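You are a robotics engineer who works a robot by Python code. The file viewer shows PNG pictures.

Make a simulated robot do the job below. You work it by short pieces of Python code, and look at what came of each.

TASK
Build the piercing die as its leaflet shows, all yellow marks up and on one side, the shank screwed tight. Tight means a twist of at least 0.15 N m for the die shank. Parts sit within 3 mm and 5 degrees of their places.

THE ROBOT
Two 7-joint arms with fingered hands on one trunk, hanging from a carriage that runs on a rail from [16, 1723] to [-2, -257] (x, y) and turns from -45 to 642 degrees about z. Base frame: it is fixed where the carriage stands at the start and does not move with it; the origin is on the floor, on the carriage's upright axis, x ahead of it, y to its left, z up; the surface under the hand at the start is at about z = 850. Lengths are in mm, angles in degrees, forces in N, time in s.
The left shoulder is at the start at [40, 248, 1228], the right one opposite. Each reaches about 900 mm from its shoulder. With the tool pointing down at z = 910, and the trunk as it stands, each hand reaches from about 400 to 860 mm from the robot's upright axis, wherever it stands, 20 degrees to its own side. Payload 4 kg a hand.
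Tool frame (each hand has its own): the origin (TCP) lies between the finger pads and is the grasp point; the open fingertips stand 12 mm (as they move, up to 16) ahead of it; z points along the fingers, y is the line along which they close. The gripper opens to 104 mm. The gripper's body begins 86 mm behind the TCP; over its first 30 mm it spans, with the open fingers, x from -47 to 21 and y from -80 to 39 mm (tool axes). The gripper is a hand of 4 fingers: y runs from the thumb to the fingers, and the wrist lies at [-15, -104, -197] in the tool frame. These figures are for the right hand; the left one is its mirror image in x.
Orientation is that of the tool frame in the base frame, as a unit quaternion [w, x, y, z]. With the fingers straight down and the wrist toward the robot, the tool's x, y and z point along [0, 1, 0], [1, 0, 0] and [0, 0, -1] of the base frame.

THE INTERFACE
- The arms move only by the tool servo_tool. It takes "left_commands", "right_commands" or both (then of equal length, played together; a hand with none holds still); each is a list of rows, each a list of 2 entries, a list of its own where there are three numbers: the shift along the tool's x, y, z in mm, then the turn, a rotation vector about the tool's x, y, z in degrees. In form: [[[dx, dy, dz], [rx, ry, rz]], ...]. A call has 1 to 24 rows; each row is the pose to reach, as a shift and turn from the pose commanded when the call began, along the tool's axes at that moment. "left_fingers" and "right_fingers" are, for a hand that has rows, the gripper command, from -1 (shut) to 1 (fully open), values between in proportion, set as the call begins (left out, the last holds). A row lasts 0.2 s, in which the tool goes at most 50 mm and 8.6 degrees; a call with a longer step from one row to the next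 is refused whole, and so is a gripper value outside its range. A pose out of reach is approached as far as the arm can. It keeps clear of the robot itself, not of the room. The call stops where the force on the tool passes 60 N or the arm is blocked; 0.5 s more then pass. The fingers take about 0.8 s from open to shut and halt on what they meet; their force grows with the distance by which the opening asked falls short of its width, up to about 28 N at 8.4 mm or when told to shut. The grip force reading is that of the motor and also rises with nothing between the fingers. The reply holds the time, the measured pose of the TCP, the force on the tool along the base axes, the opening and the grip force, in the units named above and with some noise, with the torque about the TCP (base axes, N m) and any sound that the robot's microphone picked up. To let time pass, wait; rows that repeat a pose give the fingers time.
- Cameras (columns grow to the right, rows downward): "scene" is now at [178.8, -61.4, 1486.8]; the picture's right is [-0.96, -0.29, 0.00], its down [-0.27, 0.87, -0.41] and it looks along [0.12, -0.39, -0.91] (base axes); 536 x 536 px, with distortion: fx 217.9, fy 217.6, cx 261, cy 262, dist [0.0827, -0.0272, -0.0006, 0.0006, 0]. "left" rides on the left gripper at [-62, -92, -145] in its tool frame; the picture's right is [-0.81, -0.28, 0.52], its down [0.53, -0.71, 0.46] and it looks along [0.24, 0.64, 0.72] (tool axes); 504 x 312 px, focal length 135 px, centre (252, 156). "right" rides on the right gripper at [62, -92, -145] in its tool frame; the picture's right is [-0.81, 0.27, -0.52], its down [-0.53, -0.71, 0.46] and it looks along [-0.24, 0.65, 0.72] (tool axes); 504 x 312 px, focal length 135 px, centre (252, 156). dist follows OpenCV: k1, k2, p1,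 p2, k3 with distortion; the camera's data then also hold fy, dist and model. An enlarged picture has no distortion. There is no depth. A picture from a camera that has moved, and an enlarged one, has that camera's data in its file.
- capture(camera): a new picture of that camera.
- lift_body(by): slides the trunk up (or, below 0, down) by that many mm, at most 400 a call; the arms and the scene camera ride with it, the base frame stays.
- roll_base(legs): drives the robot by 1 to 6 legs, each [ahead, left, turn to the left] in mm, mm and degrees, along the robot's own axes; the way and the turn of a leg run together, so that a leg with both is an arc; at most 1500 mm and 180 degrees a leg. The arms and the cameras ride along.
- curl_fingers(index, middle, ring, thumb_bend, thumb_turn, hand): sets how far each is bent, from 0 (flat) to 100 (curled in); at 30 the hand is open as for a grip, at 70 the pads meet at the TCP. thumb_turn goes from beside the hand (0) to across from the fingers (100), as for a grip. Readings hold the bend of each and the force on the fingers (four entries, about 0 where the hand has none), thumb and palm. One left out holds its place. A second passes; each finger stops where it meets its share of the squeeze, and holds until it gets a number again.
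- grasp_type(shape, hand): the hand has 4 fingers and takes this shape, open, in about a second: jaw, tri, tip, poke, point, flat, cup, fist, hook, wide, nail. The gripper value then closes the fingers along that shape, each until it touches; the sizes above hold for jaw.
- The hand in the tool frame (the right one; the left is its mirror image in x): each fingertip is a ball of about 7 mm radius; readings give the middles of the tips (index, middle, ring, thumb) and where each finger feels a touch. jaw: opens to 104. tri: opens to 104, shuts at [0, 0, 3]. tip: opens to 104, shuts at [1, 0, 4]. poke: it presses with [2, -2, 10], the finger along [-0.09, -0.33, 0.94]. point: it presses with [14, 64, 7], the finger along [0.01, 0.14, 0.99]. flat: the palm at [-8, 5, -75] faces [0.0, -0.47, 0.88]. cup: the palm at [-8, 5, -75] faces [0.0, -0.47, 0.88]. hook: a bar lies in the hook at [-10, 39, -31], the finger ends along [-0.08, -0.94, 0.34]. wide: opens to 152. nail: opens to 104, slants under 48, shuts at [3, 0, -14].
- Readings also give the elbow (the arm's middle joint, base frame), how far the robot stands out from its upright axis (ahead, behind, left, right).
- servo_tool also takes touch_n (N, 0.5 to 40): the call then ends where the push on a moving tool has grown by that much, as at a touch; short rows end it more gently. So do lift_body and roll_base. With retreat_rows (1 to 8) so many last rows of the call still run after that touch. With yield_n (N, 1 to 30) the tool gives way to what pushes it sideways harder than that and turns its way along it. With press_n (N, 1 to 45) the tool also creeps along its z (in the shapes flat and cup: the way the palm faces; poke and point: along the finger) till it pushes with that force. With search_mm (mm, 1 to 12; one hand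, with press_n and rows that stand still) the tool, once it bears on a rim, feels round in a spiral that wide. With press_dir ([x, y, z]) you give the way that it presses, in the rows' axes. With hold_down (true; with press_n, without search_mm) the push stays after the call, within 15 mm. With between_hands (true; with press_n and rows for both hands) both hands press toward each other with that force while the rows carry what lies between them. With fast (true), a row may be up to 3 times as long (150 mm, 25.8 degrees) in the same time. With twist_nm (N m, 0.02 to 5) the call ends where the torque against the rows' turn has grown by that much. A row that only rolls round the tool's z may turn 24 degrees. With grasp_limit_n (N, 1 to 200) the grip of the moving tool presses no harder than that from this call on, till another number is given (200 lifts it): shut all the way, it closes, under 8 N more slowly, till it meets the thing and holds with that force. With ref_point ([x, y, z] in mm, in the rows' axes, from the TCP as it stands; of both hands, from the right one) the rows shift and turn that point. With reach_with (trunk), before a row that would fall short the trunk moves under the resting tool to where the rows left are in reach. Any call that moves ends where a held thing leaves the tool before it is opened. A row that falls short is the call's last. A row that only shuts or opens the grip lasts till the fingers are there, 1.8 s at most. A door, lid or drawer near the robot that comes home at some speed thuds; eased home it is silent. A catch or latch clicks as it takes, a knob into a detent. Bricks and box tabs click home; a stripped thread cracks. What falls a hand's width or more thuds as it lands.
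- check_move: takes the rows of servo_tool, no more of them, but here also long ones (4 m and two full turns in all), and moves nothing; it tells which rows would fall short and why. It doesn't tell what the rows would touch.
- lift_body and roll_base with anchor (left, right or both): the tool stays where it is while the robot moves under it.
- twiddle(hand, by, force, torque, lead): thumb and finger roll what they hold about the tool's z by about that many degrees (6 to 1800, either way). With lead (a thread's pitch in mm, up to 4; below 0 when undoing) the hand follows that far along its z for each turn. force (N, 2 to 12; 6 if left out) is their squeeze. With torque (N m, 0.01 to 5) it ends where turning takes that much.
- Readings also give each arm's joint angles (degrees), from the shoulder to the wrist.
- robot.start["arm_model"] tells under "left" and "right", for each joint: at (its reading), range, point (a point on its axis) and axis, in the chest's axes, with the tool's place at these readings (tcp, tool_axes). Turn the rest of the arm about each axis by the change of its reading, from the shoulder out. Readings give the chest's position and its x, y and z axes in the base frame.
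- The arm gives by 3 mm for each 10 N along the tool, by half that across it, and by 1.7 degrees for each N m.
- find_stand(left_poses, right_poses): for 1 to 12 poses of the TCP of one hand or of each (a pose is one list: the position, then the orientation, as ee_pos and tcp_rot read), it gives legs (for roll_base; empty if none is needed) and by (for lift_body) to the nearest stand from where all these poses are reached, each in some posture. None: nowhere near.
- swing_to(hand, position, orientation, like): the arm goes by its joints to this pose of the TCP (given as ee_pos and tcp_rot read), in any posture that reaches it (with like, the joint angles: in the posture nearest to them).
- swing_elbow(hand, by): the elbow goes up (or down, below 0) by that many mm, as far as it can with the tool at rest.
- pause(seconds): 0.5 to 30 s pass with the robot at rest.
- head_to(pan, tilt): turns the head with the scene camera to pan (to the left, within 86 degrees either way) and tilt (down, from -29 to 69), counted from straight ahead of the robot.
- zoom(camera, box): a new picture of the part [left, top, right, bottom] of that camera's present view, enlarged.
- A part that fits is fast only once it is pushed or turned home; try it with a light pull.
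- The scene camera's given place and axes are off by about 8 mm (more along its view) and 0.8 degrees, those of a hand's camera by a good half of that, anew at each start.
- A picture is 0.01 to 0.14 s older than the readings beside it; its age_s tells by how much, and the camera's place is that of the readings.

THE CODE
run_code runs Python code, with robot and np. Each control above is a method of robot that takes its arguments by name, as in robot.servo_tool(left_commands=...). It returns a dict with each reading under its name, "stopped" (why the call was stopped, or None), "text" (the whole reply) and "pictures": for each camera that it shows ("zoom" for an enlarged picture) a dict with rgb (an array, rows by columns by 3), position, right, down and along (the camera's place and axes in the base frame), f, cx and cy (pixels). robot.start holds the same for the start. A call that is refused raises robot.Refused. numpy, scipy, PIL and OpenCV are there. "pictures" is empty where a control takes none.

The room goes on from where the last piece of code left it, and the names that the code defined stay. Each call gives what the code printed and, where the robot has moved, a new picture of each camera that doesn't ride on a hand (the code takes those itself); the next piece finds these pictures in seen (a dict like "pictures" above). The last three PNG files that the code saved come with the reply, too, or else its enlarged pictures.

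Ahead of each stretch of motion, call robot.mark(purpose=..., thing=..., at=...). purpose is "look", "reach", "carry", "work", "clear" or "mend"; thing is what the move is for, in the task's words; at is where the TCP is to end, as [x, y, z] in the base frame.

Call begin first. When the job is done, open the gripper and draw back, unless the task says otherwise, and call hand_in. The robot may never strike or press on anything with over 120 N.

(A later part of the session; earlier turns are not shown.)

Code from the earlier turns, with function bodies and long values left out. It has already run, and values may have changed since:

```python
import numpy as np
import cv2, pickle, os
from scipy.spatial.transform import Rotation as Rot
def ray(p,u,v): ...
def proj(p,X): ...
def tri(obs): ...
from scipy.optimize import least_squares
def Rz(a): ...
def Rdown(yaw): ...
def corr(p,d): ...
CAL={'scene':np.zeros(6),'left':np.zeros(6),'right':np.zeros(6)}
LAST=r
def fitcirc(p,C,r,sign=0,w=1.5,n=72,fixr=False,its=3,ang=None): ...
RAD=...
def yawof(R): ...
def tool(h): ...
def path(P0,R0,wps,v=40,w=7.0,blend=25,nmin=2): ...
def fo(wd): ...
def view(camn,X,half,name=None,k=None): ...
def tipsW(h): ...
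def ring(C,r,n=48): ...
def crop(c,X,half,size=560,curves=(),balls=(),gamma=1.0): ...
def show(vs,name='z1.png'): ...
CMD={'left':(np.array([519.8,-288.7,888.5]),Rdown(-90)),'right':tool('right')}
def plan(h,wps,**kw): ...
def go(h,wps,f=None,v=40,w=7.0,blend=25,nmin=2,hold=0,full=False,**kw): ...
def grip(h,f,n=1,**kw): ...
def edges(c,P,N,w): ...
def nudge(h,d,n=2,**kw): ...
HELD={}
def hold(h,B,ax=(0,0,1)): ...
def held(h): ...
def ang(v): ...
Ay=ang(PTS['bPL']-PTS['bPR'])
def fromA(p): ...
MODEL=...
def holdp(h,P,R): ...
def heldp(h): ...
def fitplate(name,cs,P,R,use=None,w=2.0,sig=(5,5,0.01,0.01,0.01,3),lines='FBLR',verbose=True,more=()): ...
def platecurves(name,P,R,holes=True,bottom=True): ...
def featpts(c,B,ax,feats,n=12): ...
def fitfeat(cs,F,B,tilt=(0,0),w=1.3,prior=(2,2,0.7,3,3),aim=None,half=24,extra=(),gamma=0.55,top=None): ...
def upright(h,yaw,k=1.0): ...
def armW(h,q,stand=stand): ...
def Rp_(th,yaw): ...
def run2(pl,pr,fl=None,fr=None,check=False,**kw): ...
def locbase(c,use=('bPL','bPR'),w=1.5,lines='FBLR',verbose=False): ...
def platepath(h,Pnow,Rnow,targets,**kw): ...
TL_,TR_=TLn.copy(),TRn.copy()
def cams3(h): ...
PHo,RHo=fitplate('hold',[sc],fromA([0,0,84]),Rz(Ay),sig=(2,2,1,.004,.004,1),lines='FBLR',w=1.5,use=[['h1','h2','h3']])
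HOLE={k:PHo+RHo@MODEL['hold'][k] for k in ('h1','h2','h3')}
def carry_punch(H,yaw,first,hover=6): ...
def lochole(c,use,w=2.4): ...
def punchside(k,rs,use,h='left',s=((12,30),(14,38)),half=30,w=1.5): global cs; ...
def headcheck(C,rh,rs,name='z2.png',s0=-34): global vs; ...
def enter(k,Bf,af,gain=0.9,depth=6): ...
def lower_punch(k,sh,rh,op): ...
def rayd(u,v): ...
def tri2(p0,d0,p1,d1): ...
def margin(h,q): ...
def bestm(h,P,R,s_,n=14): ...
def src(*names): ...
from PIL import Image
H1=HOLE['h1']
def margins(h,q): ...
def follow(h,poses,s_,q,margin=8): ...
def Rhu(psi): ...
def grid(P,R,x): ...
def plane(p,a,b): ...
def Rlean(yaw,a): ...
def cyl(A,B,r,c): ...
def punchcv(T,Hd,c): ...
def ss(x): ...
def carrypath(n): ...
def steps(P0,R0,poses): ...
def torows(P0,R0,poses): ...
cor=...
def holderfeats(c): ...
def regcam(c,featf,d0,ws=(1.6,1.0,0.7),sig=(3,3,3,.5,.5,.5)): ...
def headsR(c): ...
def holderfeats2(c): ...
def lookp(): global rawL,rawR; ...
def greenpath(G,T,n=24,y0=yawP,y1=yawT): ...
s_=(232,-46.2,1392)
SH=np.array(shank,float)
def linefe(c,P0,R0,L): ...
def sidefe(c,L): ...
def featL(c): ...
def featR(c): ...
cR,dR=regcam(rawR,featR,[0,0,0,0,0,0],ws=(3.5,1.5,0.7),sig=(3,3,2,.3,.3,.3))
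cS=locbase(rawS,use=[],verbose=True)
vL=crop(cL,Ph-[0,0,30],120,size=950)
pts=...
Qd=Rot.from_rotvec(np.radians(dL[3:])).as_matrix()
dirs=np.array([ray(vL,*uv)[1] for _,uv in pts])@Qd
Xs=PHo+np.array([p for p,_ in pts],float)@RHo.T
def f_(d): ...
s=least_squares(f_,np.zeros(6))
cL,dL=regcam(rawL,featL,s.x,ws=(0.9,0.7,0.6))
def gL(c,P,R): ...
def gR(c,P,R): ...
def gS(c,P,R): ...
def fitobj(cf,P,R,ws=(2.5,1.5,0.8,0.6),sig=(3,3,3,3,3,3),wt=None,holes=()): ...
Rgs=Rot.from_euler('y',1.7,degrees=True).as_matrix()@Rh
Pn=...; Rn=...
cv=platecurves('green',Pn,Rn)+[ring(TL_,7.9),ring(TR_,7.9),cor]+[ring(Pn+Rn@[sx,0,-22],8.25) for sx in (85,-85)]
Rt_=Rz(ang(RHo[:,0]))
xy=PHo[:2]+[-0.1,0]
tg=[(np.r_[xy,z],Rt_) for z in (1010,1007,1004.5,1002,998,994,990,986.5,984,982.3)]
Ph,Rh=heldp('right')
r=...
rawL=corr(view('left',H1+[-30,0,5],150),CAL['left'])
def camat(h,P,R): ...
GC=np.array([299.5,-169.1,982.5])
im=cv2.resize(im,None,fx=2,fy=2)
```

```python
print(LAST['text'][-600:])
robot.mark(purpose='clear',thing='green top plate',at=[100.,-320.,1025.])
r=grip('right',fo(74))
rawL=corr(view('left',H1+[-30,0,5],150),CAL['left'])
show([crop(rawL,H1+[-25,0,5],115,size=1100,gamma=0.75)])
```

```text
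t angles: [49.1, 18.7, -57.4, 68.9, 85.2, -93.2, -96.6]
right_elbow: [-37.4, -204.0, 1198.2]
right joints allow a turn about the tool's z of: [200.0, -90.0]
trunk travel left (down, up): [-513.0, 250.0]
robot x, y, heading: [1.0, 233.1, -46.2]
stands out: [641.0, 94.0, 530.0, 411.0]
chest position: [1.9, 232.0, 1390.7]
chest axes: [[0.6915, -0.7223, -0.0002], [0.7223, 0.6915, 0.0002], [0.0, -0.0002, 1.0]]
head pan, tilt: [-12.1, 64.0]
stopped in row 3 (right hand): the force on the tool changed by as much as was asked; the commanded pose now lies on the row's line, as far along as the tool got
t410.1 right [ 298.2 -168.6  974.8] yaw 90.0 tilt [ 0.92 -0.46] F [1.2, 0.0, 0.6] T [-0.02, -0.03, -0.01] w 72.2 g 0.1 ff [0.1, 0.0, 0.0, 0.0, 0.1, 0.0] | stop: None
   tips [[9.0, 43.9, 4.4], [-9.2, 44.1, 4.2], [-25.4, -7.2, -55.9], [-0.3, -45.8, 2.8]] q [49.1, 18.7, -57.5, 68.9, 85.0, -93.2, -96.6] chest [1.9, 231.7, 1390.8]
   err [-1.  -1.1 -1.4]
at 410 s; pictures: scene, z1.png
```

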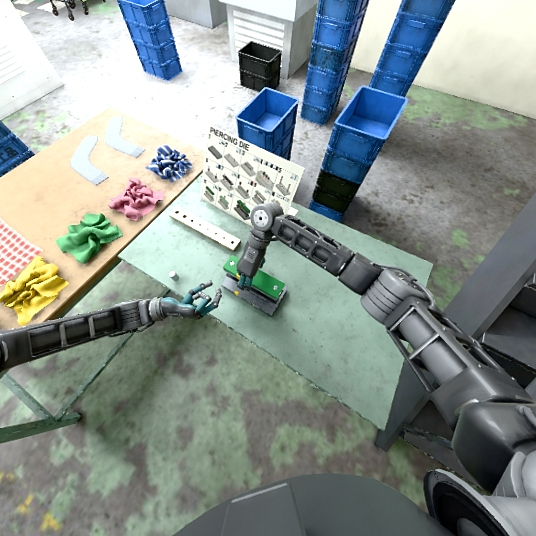

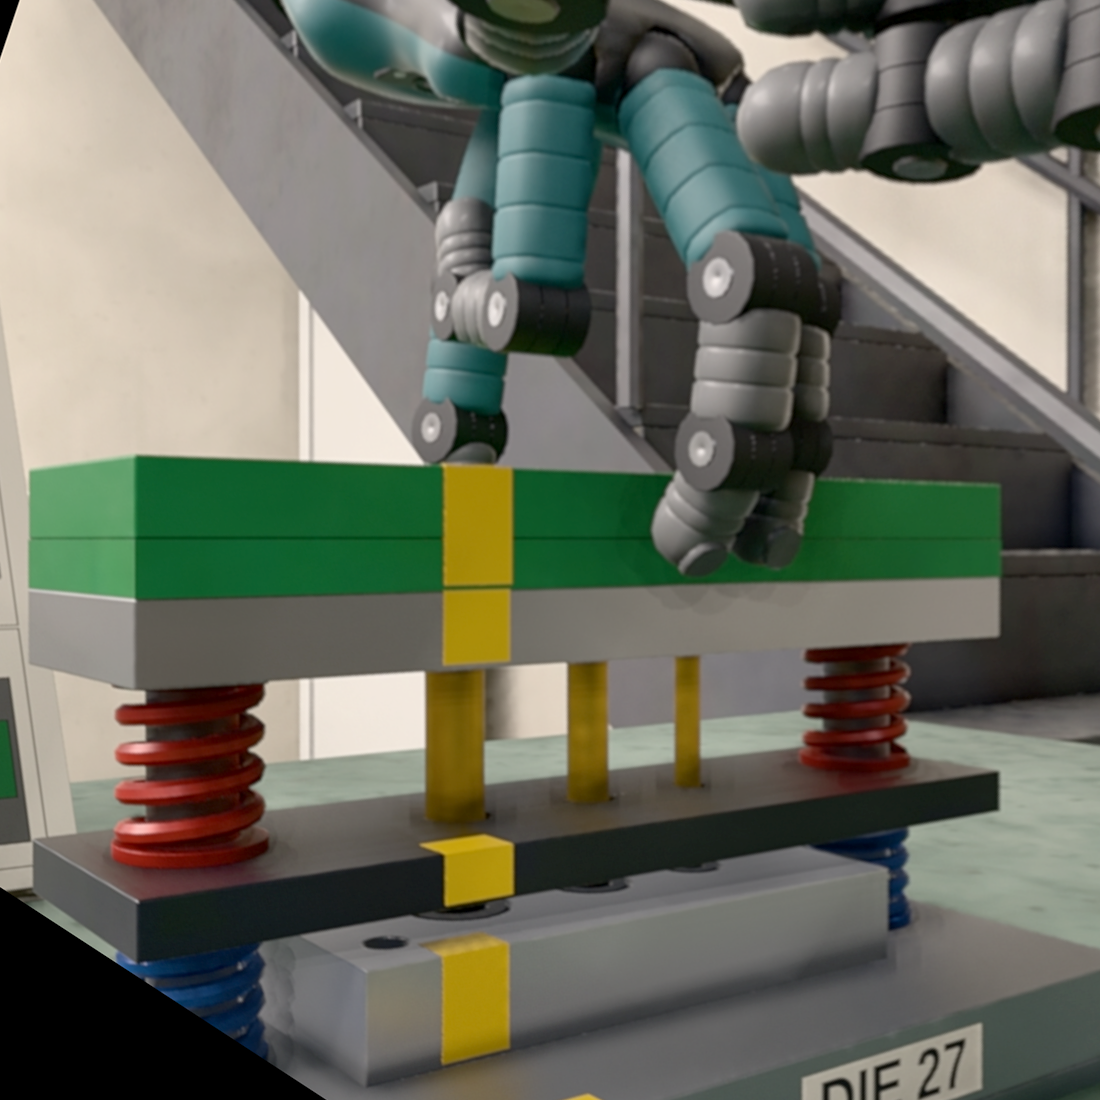

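```python
P,R=CMD['left'];YS=-55
wl=[([400,-45,1045],Rp_(-78,-160)),([465,-40,1045],Rp_(-52,-120)),([545,-45,1005],Rp_(-16,-78)),(SH+[-3,0,62],Rp_(0,YS-4)),(SH+[0,0,36],Rdown(YS))]
pl=path(P,R,wl,v=32,w=7.9,blend=18);print(len(pl),steps(P,R,pl))
print(robot.check_move(left_commands=torows(P,R,pl[-24:]))['text'])
ol=follow('left',pl,s_,np.array(LAST['left_joint angles']))
for (q,e,m),(p,R_) in list(zip(ol,pl))[::3]+[(ol[-1],pl[-1])]: print(q.round(),round(e,1),m,p.round(),'cam',(p+R_@[-62,-92,-145]).round())
W=GC+[0,0,40]
ext=pl[1::3]+[pl[-1],(SH+[0,0,-8],Rdown(YS)),(SH+[0,0,90],Rdown(YS)),(W+[120,50,50],Rdown(-35)),(W,Rdown(-20))]+[(W,Rdown(y)) for y in range(-45,-271,-25)]
print(len(ext),robot.check_move(left_commands=torows(P,R,ext))['text'])
for (q,e,m),(p,R_) in list(zip(follow('left',ext,s_,np.array(LAST['left_joint angles'])),ext))[-12:]: print(q.round(),round(e,1),m,p.round(),round(yawof(R_)),armW('left',q,s_)[[3,5]].round().tolist())
Pr,Rr=CMD['right'];PkR=np.array([95,-325,1030.])
pr=path(Pr,Rr,[(Pr+[0,0,42],Rr),(Pr+[-60,-50,80],Rdown(68)),(PkR,Rdown(10))],v=24,w=6,blend=15,nmin=len(pl));print(len(pr))
print(robot.check_move(right_commands=torows(Pr,Rr,pr))['text'])
```

```text
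23 (array([ 3.,  8.,  9.,  9.,  9., 10., 11., 11., 11., 11., 11., 12., 13., 13., 13., 13., 13., 13., 15., 15., 17., 18.,  9.]), array([2.8, 6.4, 7.8, 7.8, 7.7, 7.7, 7.8, 7.8, 7.8, 7.8, 7.7, 7.7, 7.8, 7.8, 7.8, 7.8, 7.8, 7.7, 7.7, 7.8, 7.5, 4. , 1.3]))
every row is in reach
left fingertips at the last pose, as now bent (base frame): [[582.0, -67.0, 937.0], [596.0, -57.0, 937.0], [595.0, -27.0, 997.0], [568.0, -32.0, 938.0]]
[  78.   45. -132.   92. -144.  -54.  116.] 0.0 15 [ 371.  -54. 1030.] cam [480.  80. 972.]
[  68.   59. -116.  109. -129.  -29.  104.] 0.0 25 [ 393.  -47. 1041.] cam [ 446.  123. 1004.]
[ 51.  63. -94. 119. -63. -16.  46.] 0.0 15 [ 423.  -43. 1045.] cam [ 411.  139. 1036.]
[  67.   59. -106.  123.  -17.  -36.   25.] 0.0 15 [ 455.  -41. 1045.] cam [ 385.  126. 1073.]
[  71.   56. -104.  119.    4.  -45.   30.] 0.0 15 [ 488.  -41. 1033.] cam [ 382.   93. 1096.]
[  72.   53. -100.  111.   23.  -47.   36.] 0.0 25 [ 522.  -44. 1016.] cam [ 403.   53. 1115.]
[ 71.  50. -97. 100.  38. -46.  43.] 0.0 25 [554. -46. 993.] cam [ 442.   16. 1122.]
[ 64.  48. -94.  90.  39. -42.  56.] 0.0 25 [577. -47. 949.] cam [ 474.   -5. 1094.]
[ 64.  47. -94.  89.  38. -42.  58.] 0.0 25 [578. -47. 940.] cam [ 474.   -7. 1085.]
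23 left hand would fall short: row 20, 21, 22, 23 (row 20: the arm would meet the other arm; short by 1.0 mm and 14.0 degrees; the last pose is in reach with the trunk moved by -100.0 mm; with reach_with the robot looks for a place from which the rows are in reach)
left fingertips at the last pose, as now bent (base frame): [[309.0, -152.0, 1019.0], [291.0, -152.0, 1019.0], [275.0, -177.0, 1079.0], [300.0, -189.0, 1020.0]]
[ 74.  30. -92. 105.  37. -84.  91.] 0.1 25 [ 420. -119. 1072.] -35 [[505.0, 264.0, 1311.0], [343.0, -47.0, 1270.0]]
[  81.    3. -108.   90.   48.  -90.  121.] 0.0 25 [ 300. -169. 1022.] -20 [[422.0, 135.0, 1334.0], [207.0, -119.0, 1220.0]]
[  85.   10. -112.   98.   43.  -74.  105.] 0.0 25 [ 300. -169. 1022.] -45 [[452.0, 161.0, 1352.0], [236.0, -85.0, 1220.0]]
[  88.   16. -115.  101.   42.  -55.   85.] 0.0 25 [ 300. -169. 1022.] -70 [[474.0, 186.0, 1369.0], [278.0, -66.0, 1220.0]]
[  93.   18. -121.   99.   53.  -33.   58.] 0.0 25 [ 300. -169. 1022.] -95 [[482.0, 196.0, 1395.0], [324.0, -66.0, 1220.0]]
[  94.   18. -121.   91.   96.  -23.   -4.] 0.0 25 [ 300. -169. 1022.] -120 [[482.0, 196.0, 1396.0], [365.0, -86.0, 1220.0]]
[  82.   18. -106.   80.  116.  -43.  -52.] 0.0 25 [ 300. -169. 1022.] -145 [[479.0, 199.0, 1339.0], [394.0, -121.0, 1220.0]]
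[  78.   11. -100.   66.  122.  -63.  -81.] 0.0 25 [ 300. -169. 1022.] -170 [[452.0, 169.0, 1319.0], [405.0, -166.0, 1220.0]]
[  77.    1.  -99.   50.  123.  -82. -105.] 0.0 15 [ 300. -169. 1022.] 165 [[409.0, 129.0, 1315.0], [396.0, -211.0, 1220.0]]
[  77.  -12. -102.   33.  120.  -98. -130.] 0.0 8 [ 300. -169. 1022.] 140 [[350.0, 91.0, 1315.0], [370.0, -248.0, 1220.0]]
[  75.  -15.  -98.   33.  104. -107. -149.] 10.2 8 [ 300. -169. 1022.] 115 [[331.0, 84.0, 1310.0], [330.0, -258.0, 1223.0]]
[  79.  -15. -106.   42.  101. -107. -164.] 20.0 8 [ 300. -169. 1022.] 90 [[335.0, 82.0, 1326.0], [279.0, -252.0, 1226.0]]
23
every row is in reach
right fingertips at the last pose, as now bent (base frame): [[136.0, -309.0, 1027.0], [139.0, -327.0, 1027.0], [92.0, -351.0, 1087.0], [49.0, -334.0, 1028.0]]
at 410 s; pictures: scene
```

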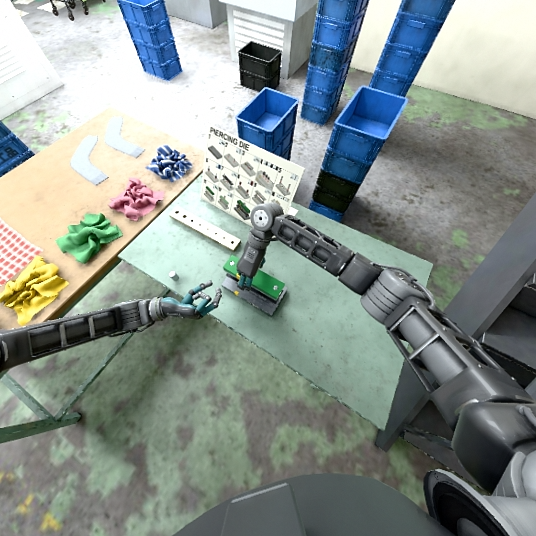

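```python
cS0=corr(view('scene',SH-[0,0,25],50),CAL['scene'])
wl=[([398,-45,1043],Rp_(-84,-160)),([455,-40,1045],Rp_(-63,-122)),([530,-44,1012],Rp_(-30,-84)),(SH+[-5,0,64],Rp_(-3,YS-4)),(SH+[0,0,36],Rdown(YS))]
pl=path(P,R,wl,v=32,w=8.2,blend=18);print(len(pl),steps(P,R,pl))
print([int(o[0][5]) for o in follow('left',pl,s_,np.array(LAST['left_joint angles']))])
pr=path(Pr,Rr,[(Pr+[0,0,42],Rr),(Pr+[-60,-50,80],Rdown(68)),(PkR,Rdown(10))],v=24,w=6,blend=15,nmin=len(pl))
tx=robot.check_move(left_commands=torows(P,R,pl),right_commands=torows(Pr,Rr,pr))['text'];print(tx);assert tx.startswith('every') and len(pl)<=24
robot.mark(purpose='reach',thing='die shank',at=[578.,-46.7,896.])
r=run2(pl,pr,fl=fo(44))
cL=corr(view('left',SH-[0,0,15],60),CAL['left']);cR=corr(view('right',SH-[0,0,25],50),CAL['right'])
cv=[ring(SH,12),ring(SH-[0,0,40],12),ring(SH-[0,0,52],6)]
show([crop(c,SH-[0,0,22],42,size=640,curves=cv,gamma=0.9) for c in (cS0,cL,cR)])
```

```text
23 (array([ 3.,  7.,  9.,  9.,  9., 10., 10., 10., 10., 11., 12., 13., 13., 13., 13., 13., 13., 13., 13., 13., 15., 18.,  8.]), array([2.9, 6.5, 7.9, 7.9, 7.7, 7.9, 7.9, 7.9, 7.9, 7.8, 7.8, 7.9, 7.9, 7.9, 7.9, 7.9, 7.8, 7.9, 7.9, 7.9, 7.6, 4.4, 1.5]))
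[-54, -48, -39, -32, -27, -23, -24, -29, -36, -43, -47, -50, -52, -54, -56, -57, -57, -55, -53, -50, -48, -46, -45]
every row is in reach
left fingertips at the last pose, as now bent (base frame): [[582.0, -67.0, 937.0], [596.0, -57.0, 937.0], [595.0, -27.0, 997.0], [568.0, -32.0, 938.0]]
right fingertips at the last pose, as now bent (base frame): [[136.0, -309.0, 1027.0], [139.0, -327.0, 1027.0], [92.0, -351.0, 1087.0], [49.0, -334.0, 1028.0]]
t415.1 left [578.5 -46.3 942. ] yaw -55.1 tilt [-0.07  0.22] F [0.4, -0.5, 0.1] T [0.03, -0.02, 0.0] w 41.6 g 0.1 ff [0.1, 0.0, 0.0, 0.0, 0.0, 0.0] | stop: None
   tips [[-8.7, 28.6, 4.4], [8.8, 28.8, 4.4], [24.8, -7.1, -56.7], [0.0, -28.7, 3.3]] q [61.4, 47.5, -90.1, 89.6, 38.0, -43.0, 55.6] chest [1.9, 231.7, 1390.9]
t415.1 right [  96.8 -325.4 1030.4] yaw 10.2 tilt [-0.31 -0.19] F [0.3, 0.2, -0.1] T [-0.02, 0.0, -0.04] w 72.3 g 0.1 ff [0.1, 0.0, 0.0, 0.0, 0.0, 0.0] | stop: None
   tips [[9.0, 43.9, 4.4], [-9.2, 44.1, 4.2], [-24.4, -7.0, -55.4], [0.3, -44.9, 2.8]] q [14.9, 69.0, -28.6, 108.1, 87.9, -53.8, -37.2] chest [1.9, 231.7, 1390.9]
   err left [0.5 0.4 2. ]
   err right [ 1.8 -0.4  0.4]
at 415 s; pictures: scene, z1.png
```

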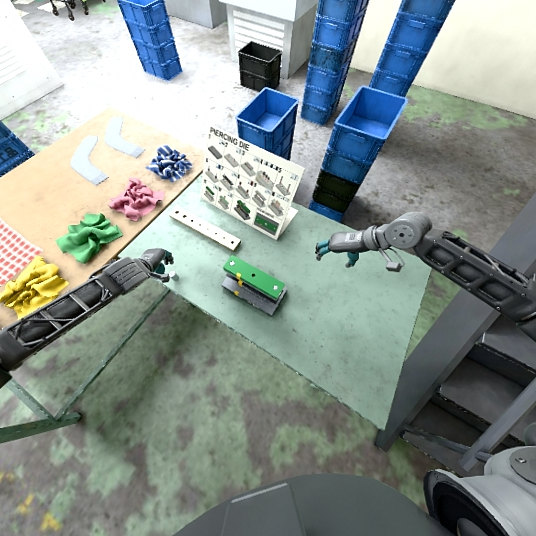

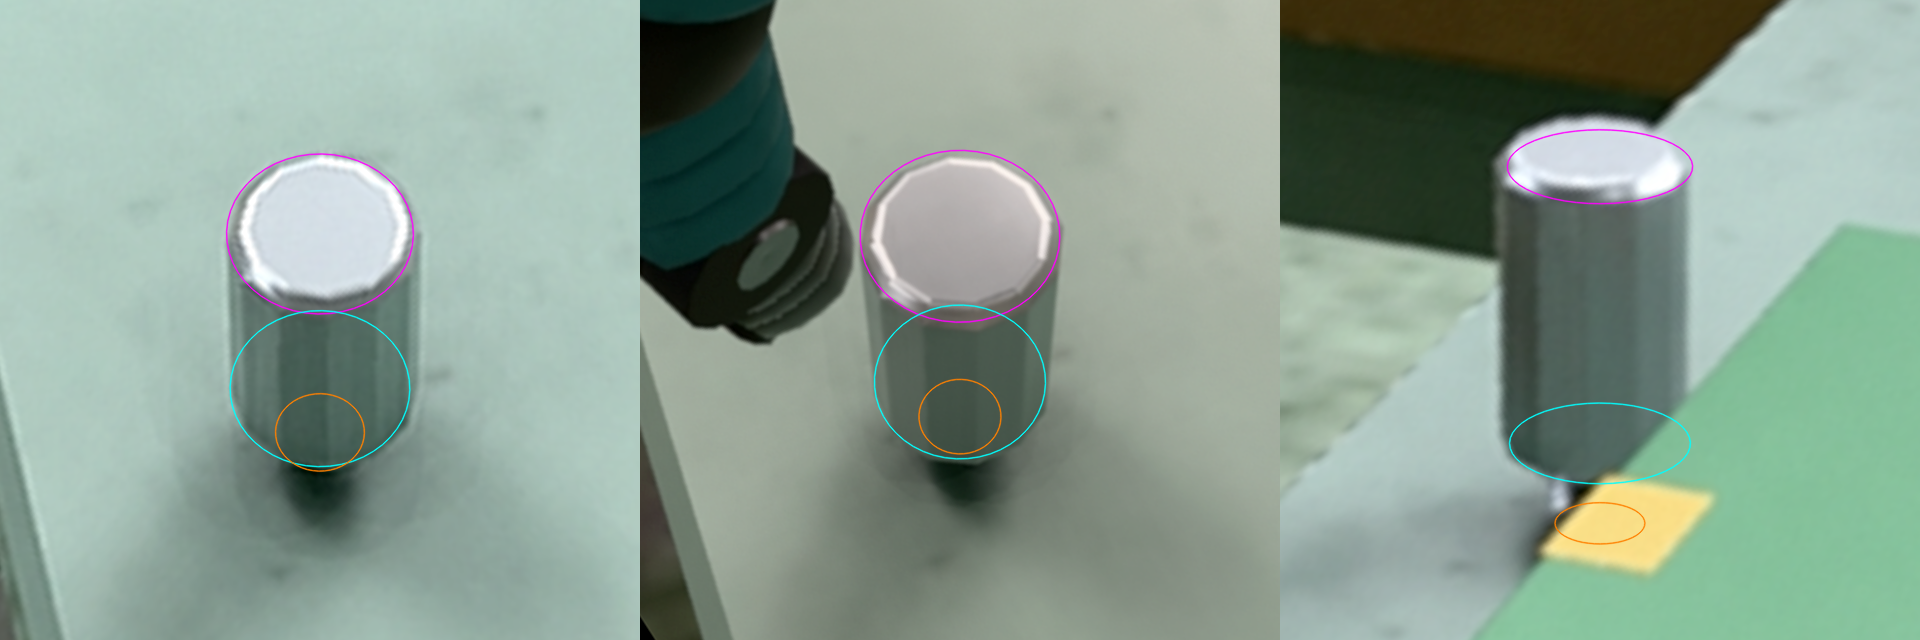

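```python
cS=locbase(corr(view('scene',fromA([0,0,60]),150),CAL['scene']),use=[],verbose=True)
rawR=corr(view('right',GC,135),CAL['right'])
Pg2,Rg2=fitplate('green',[cS],np.array([299.5,-169.1,982.6]),RHo,sig=(2,2,0.5,.2,.2,1),lines='FBLR',w=1.5)
Pg3,Rg3=fitplate('green',[rawR],Pg2,Rg2,sig=(3,3,0.5,.2,.2,1),lines='FBLR',w=2.5)
show([crop(c,Pg2,120,size=900,curves=platecurves('green',p_,r_,bottom=False),gamma=0.8) for c,p_,r_ in ((cS,Pg2,Rg2),(rawR,Pg3,Rg3))],'z2.png')
Rs=Rdown(YS);Gs=SH-[0,0,9.8]-Rs@[0,1.1,0]
off=(CMD['left'][0]-tool('left')[0])*0.5
r=go('left',[(Gs+off,Rs)],v=12,a=0,touch_n=2,full=True)
cL=corr(view('left',SH-[0,0,15],50),CAL['left'])
show([crop(cL,SH-[0,0,12],40,size=800,curves=cv,balls=tipsW('left')[[0,1,3]],gamma=0.9)])
Pt,Rt=tool('left');print(Rt.T@(SH-Pt))
```

```text
base [ 298.85 -169.75  876.64] A [ 0.05 -0.52 -0.47] yaw -0.03 tilt [ 0. -0.] used [] holeres 0.00 edges [74] med 0.07
green [ 299.85 -169.33  982.07] A [  1.04  -0.09 104.95] yaw 0.36 tilt [ 0.16 -0.14] used ['sgPa', 'sgC', 'sgPb'] holeres 0.27 edges [103] med 0.08
green [ 299.91 -167.82  983.12] A [  1.09   1.41 106.01] yaw 0.41 tilt [-0.15 -0.05] used ['rgPa', 'rgC'] holeres 0.20 edges [103] med 0.07
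t417.5 left [578.6 -46.3 893.1] yaw -55.1 tilt [0.01 0.36] F [-0.3, 0.4, -0.3] T [-0.04, -0.01, -0.03] w 41.6 g 0.0 ff [0.0, 0.0, 0.0, 0.1, 0.0, 0.1] | stop: None
   tips [[-8.7, 28.6, 4.4], [8.8, 28.8, 4.4], [24.8, -7.1, -56.7], [0.0, -28.7, 3.3]] q [56.9, 43.8, -90.0, 82.7, 33.9, -38.5, 56.9] chest [1.9, 231.7, 1390.9]
   err [ 1.48 -0.3  -0.1 ]
[ -0.68  -0.07 -10.9 ]
at 418 s; pictures: scene, z2.png, z1.png
```

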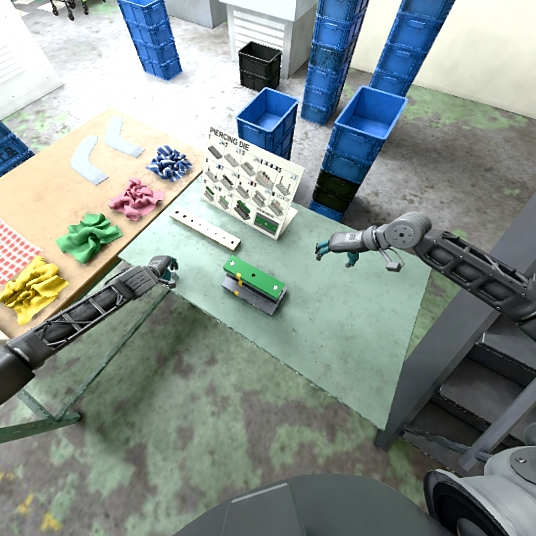

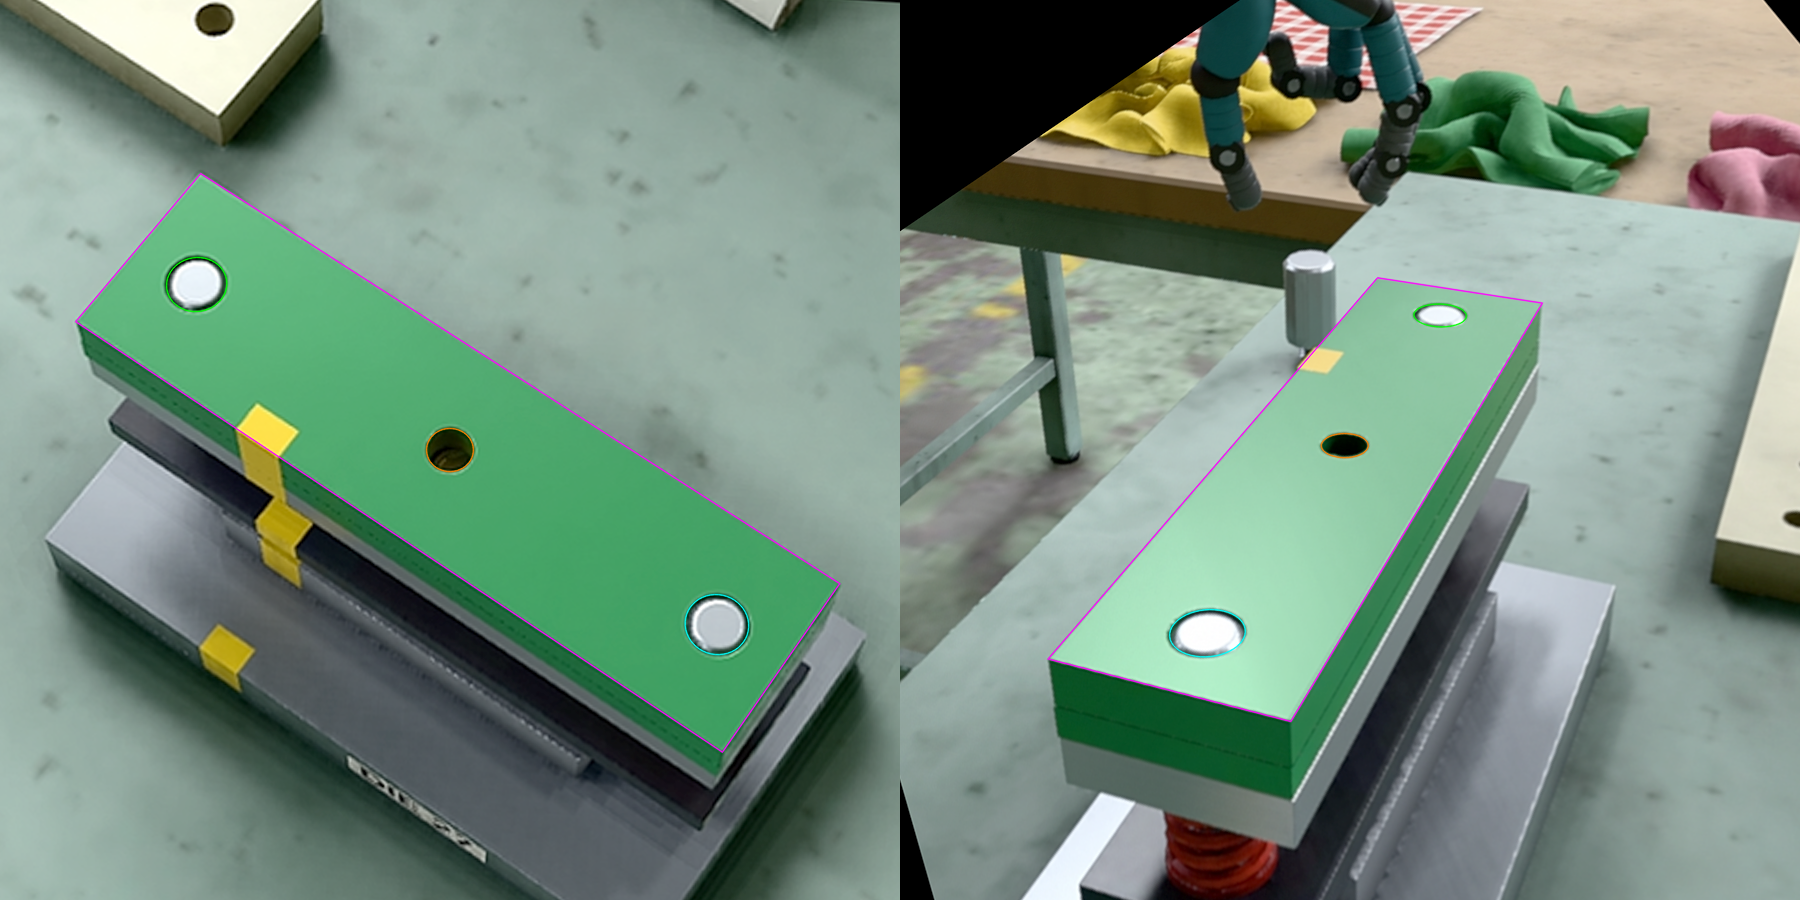

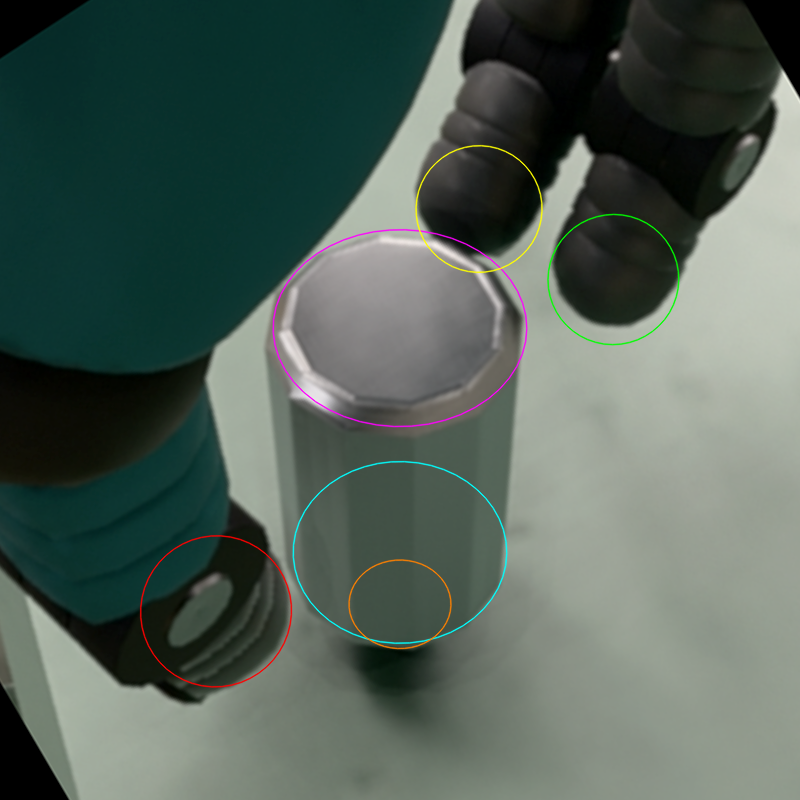

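```python
r=grip('left',-1,grasp_limit_n=14)
ff=r['left_finger forces']
if min(ff[0],ff[1])<4.5 or ff[4]<10: r=grip('left',-1)
cL=corr(view('left',SH-[0,0,15],50),CAL['left']);cR=corr(view('right',SH-[0,0,25],50),CAL['right'])
show([crop(c,SH-[0,0,15],42,size=800,curves=cv,gamma=0.9) for c in (cL,cR)])
```

```text
t419.5 left [578.7 -46.1 893.2] yaw -55.1 tilt [0.04 0.25] F [-0.2, 0.1, 0.1] T [0.05, -0.01, -0.01] w 16.6 g 11.1 ff [4.6, 5.7, 0.1, 0.0, 9.8, 0.0] | stop: None
   > left_touch: [[-7.6, 11.5, 4.5], [6.4, 11.3, 4.5], -, [-1.0, -11.9, 2.9]]
   tips [[-9.7, 15.2, 4.1], [8.7, 14.6, 3.6], [24.4, -7.4, -62.7], [0.1, -18.0, 2.5]] q [56.9, 43.8, -90.0, 82.7, 33.9, -38.5, 56.9] chest [1.9, 231.8, 1390.9]
   err [ 1.58 -0.1   0.  ]
t420.2 left [578.6 -46.2 893.1] yaw -55.2 tilt [0.04 0.25] F [-0.1, 0.0, -0.1] T [0.01, -0.03, 0.0] w 17.1 g 13.3 ff [6.0, 6.2, 0.1, 0.0, 12.3, 0.0] | stop: None
   > left_touch: [[-6.0, 12.7, 4.0], [7.1, 11.3, 3.5], -, [-0.8, -11.6, 2.2]]
   tips [[-9.7, 15.2, 4.1], [8.7, 15.1, 4.3], [24.7, -3.8, -65.5], [0.1, -16.7, 3.3]] q [56.9, 43.8, -90.0, 82.7, 33.9, -38.5, 56.9] chest [1.9, 231.8, 1390.9]
   err [ 1.48 -0.2  -0.1 ]
at 420 s; pictures: scene, z1.png
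```

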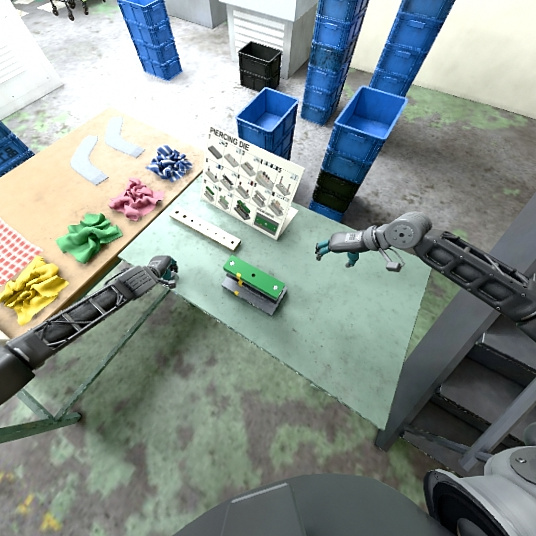

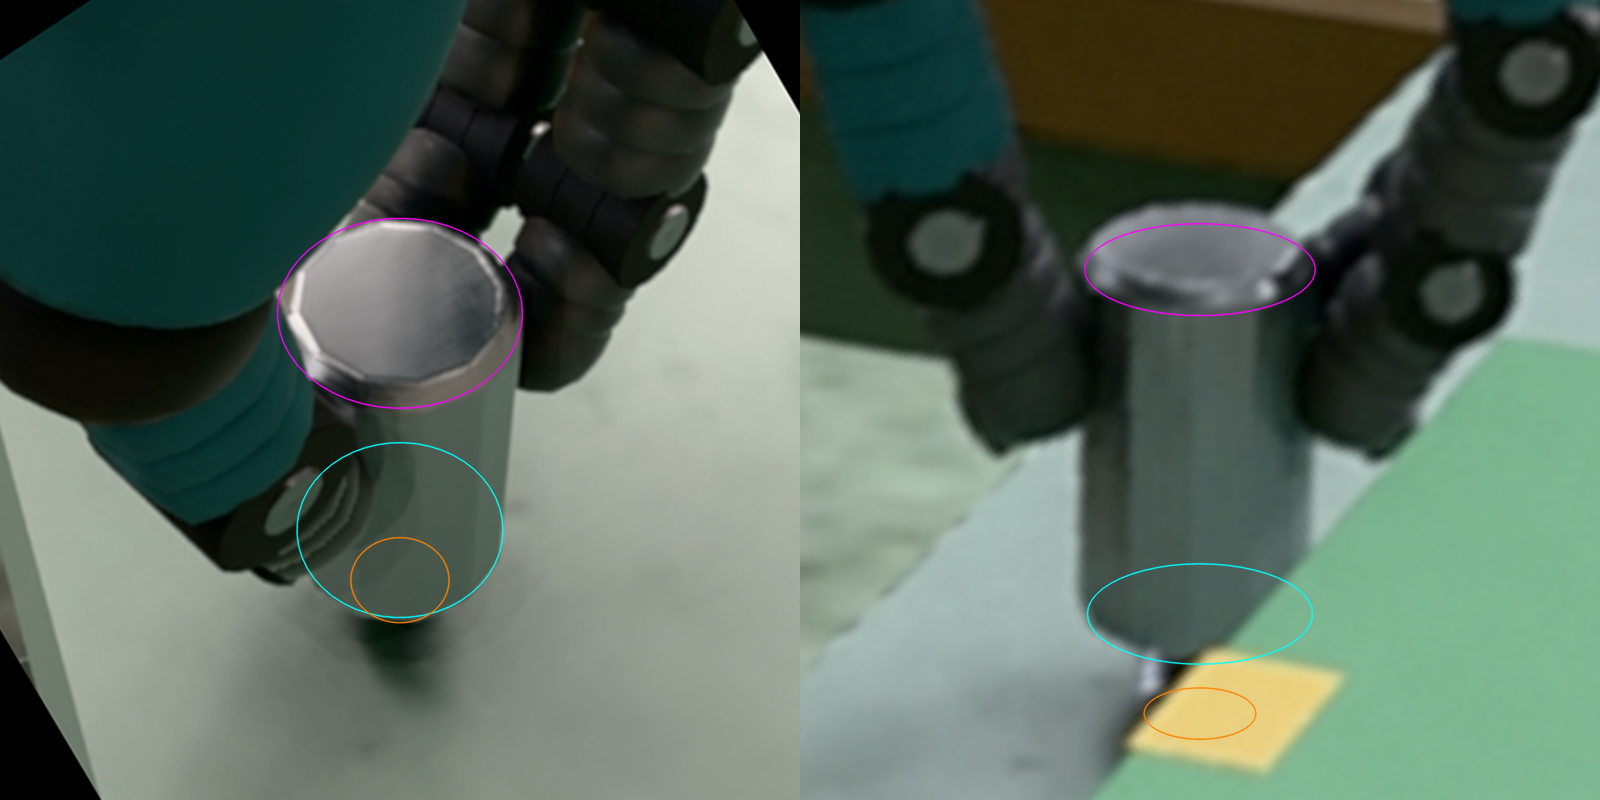

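```python
hold('left',np.r_[SH[:2]+[0.2,0.2],852.0]);print(HELD['left'])
GC=np.array([299.7,-169.2,982.5]);HOLE['gC']=GC;HOLE['gPa']=GC+RHo@[-85,0,0];HOLE['gPb']=GC+RHo@[85,0,0]
R=upright('left',-28);G=GC-R@HELD['left'][0];P=CMD['left'][0]
robot.mark(purpose='carry',thing='die shank',at=[float(v) for v in G])
wps=[(P+[0,0,45],None),(P+[-55,-30,150],Rdown(-47)),(G+[70,30,48],Rdown(-32)),(G+[4,2,30],R),(G+[0,0,8],None)]
rows=plan('left',wps,v=34,w=7,blend=20);tx=robot.check_move(left_commands=rows)['text'];print(len(rows),tx);assert tx.startswith('every')
r=go('left',wps,v=34,w=7,blend=20,a=0,full=True)
B,a=held('left');print(B,a)
rawL=corr(view('left',GC+[0,0,15],130),CAL['left']);rawR=corr(view('right',GC+[0,0,15],130),CAL['right'])
def shcv(B,a,c): return cyl(B,B+12*a,5.8,c)[:3]+cyl(B+12*a,B+52*a,12.2,c)
show([crop(c,GC+[0,0,25],45,size=900,curves=shcv(B,a,c)+[ring(GC,6.25)],gamma=0.9) for c in (rawL,rawR)])
```

```text
(array([-0.63,  0.15, 41.1 ]), array([ 0., -0., -1.]))
15 every row is in reach
left fingertips at the last pose, as now bent (base frame): [[310.0, -185.0, 1028.0], [318.0, -169.0, 1028.0], [309.0, -146.0, 1098.0], [286.0, -162.0, 1029.0]]
t423.7 left [ 300.4 -169.9 1029.7] yaw -28.0 tilt [-0.18  0.29] F [-0.3, -0.6, -1.9] T [0.01, -0.02, -0.02] w 16.9 g 13.9 ff [6.7, 8.0, 0.0, 0.0, 12.6, 0.0] | stop: None
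   > left_touch: [[-6.8, 12.1, 3.8], [6.9, 11.4, 3.3], -, [-1.5, -11.9, 3.2]]
   tips [[-9.7, 15.2, 4.1], [9.3, 13.8, 3.2], [24.7, -3.8, -65.5], [-0.1, -17.0, 2.1]] q [63.8, 8.6, -88.6, 93.1, 28.1, -96.7, 100.8] chest [1.9, 231.8, 1391.2]
   err [ 0.48 -1.15 -1.9 ]
[ 300.11 -170.31  988.6 ] [ 0. -0.  1.]
at 424 s; pictures: scene, z1.png
```

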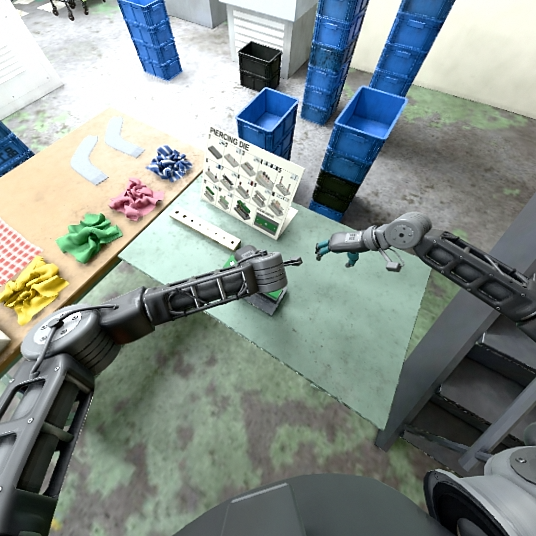

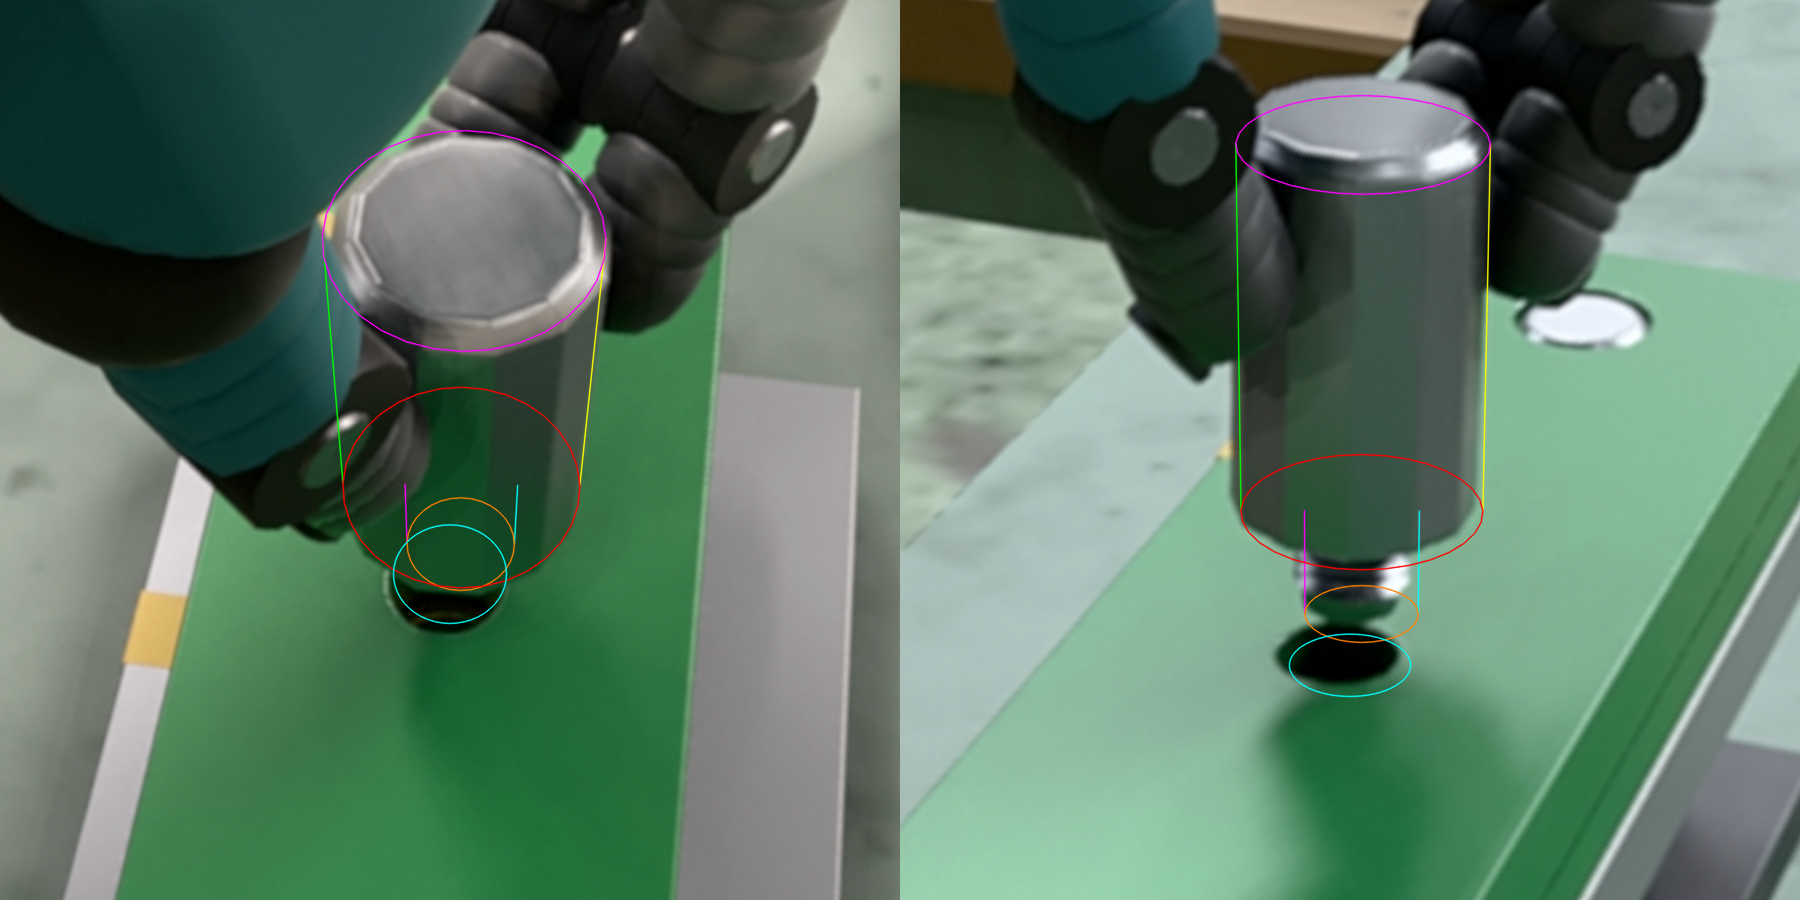

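```python
CL_,r_,e=fitcirc(rawL,GC+[-1,0.6,0],6.25,1,w=1.2,ang=(110,260),fixr=True);print('left hole',CL_-GC,r_,e)
Ca,r_,e=fitcirc(rawL,HOLE['gPa']+[-1,0.6,0],8.25,1,w=1.2);print('left gPa',Ca-HOLE['gPa'],r_,e)
cL=dict(rawL);cL['position']=rawL['position']-(CL_-GC)
cR=lochole(rawR,['gC'])
FL=[('arc',12.3,12.1,-60,70),('side',-1,12.3,14,45),('side',1,12.3,13,20),('arc',52,10.6,110,250)]
FR=[('arc',12.3,12.1,-70,70),('side',1,12.3,14,32),('side',-1,12.3,14,32),('arc',0.3,4.9,-50,50),('arc',52,10.6,140,220)]
for c in (cL,):
    P_,N_,T_,I_=featpts(c,B,a,FL);print([proj(crop(c,GC+[0,0,25],45,size=900),P_[I_==i]).mean(0).round() for i in range(4)])
Bf,af=fitfeat([cL,cR],[FL,FR],B+[0.8,-0.3,0.6],tilt=(0,-0.8),w=1.3,prior=(2,2,2,2,2),aim=GC+[0,0,28],half=36,extra=[ring(GC,6.25)])
print('tip-hole',Bf-GC)
show([crop(cR,GC+[0,0,10],16,size=800,gamma=0.7)],'z2.png')
```

```text
left hole [-1.35  0.28  0.  ] 6.25 0.003944835643667766
left gPa [-1.23 -0.01  0.  ] 8.466346075938823 0.049600284824673935
    right gC [1.64 1.97] r 6.27 e 0.11
[array([468., 561.]), array([334., 383.]), array([583., 462.]), array([465., 170.])]
fit bottom [ 299.89 -169.83  988.35] tilt [ 3.75 -1.78] moved [-1.02  0.78 -0.85] n [40, 30] med 0.13
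tip-hole [ 0.19 -0.63  5.85]
at 424 s; pictures: z1.png, z2.png
```

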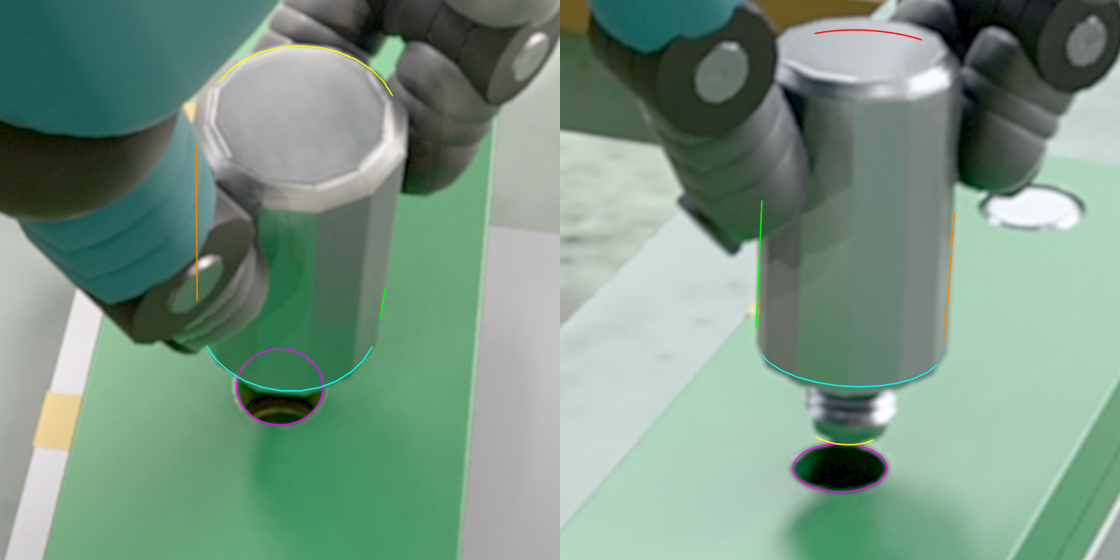

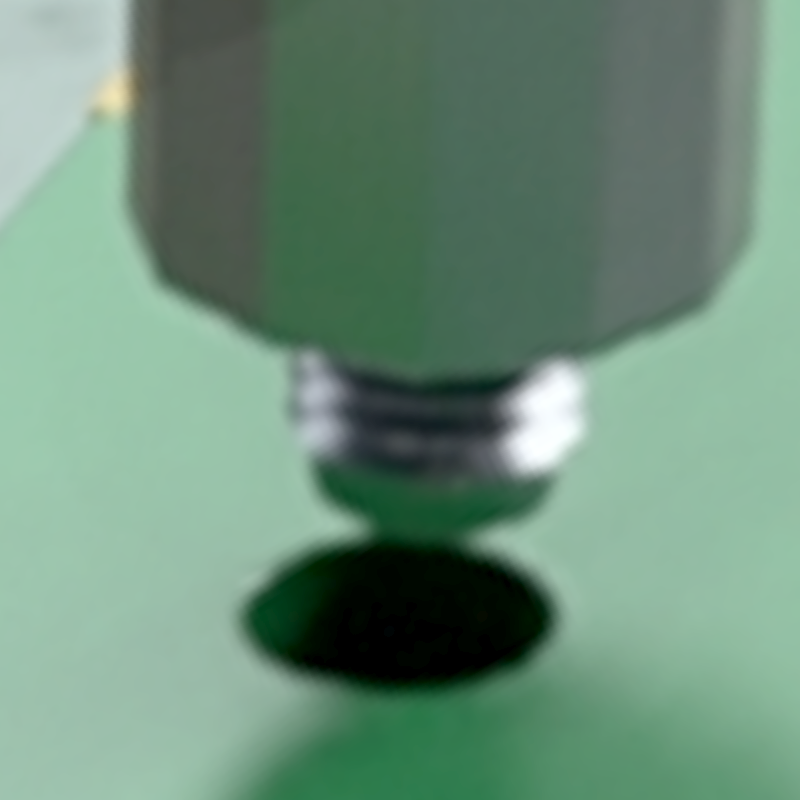

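```python
vLr=crop(rawL,GC+[0,0,25],45,size=900);vRr=crop(rawR,GC+[0,0,25],45,size=900)
vLr['position']=cL['position'];vRr['position']=cR['position']
Tc,e=tri([(vLr,470,228),(vRr,468,117)]);print('top centre',Tc-GC,e)
FL=[('arc',12.3,12.2,-60,70),('side',1,12.3,14,45),('side',-1,12.3,13,18)]
FR=[('arc',12.3,12.2,-70,70),('side',1,12.3,14,32),('side',-1,12.3,14,30),('side',1,5.85,2.6,6),('side',-1,5.85,2.6,6)]
Bf,af=fitfeat([cL,cR],[FL,FR],GC+[1,-0.9,6],tilt=(1,-1.2),w=1.0,prior=(2,2,2,2,2),aim=GC+[0,0,28],half=36,extra=[ring(GC,6.25),ring(Tc,10.3)],top=Tc)
print('tip-hole',Bf-GC,'length',np.linalg.norm(Tc-Bf))
```

```text
top centre [ 2.01 -2.18 59.39] [0.28, 0.28]
fit bottom [ 301.13 -169.94  987.45] tilt [ 0.72 -1.34] moved [ 0.43  0.16 -1.05] n [28, 51] med 0.13
tip-hole [ 1.43 -0.74  4.95] length 54.47036848594742
at 424 s; pictures: z1.png
```

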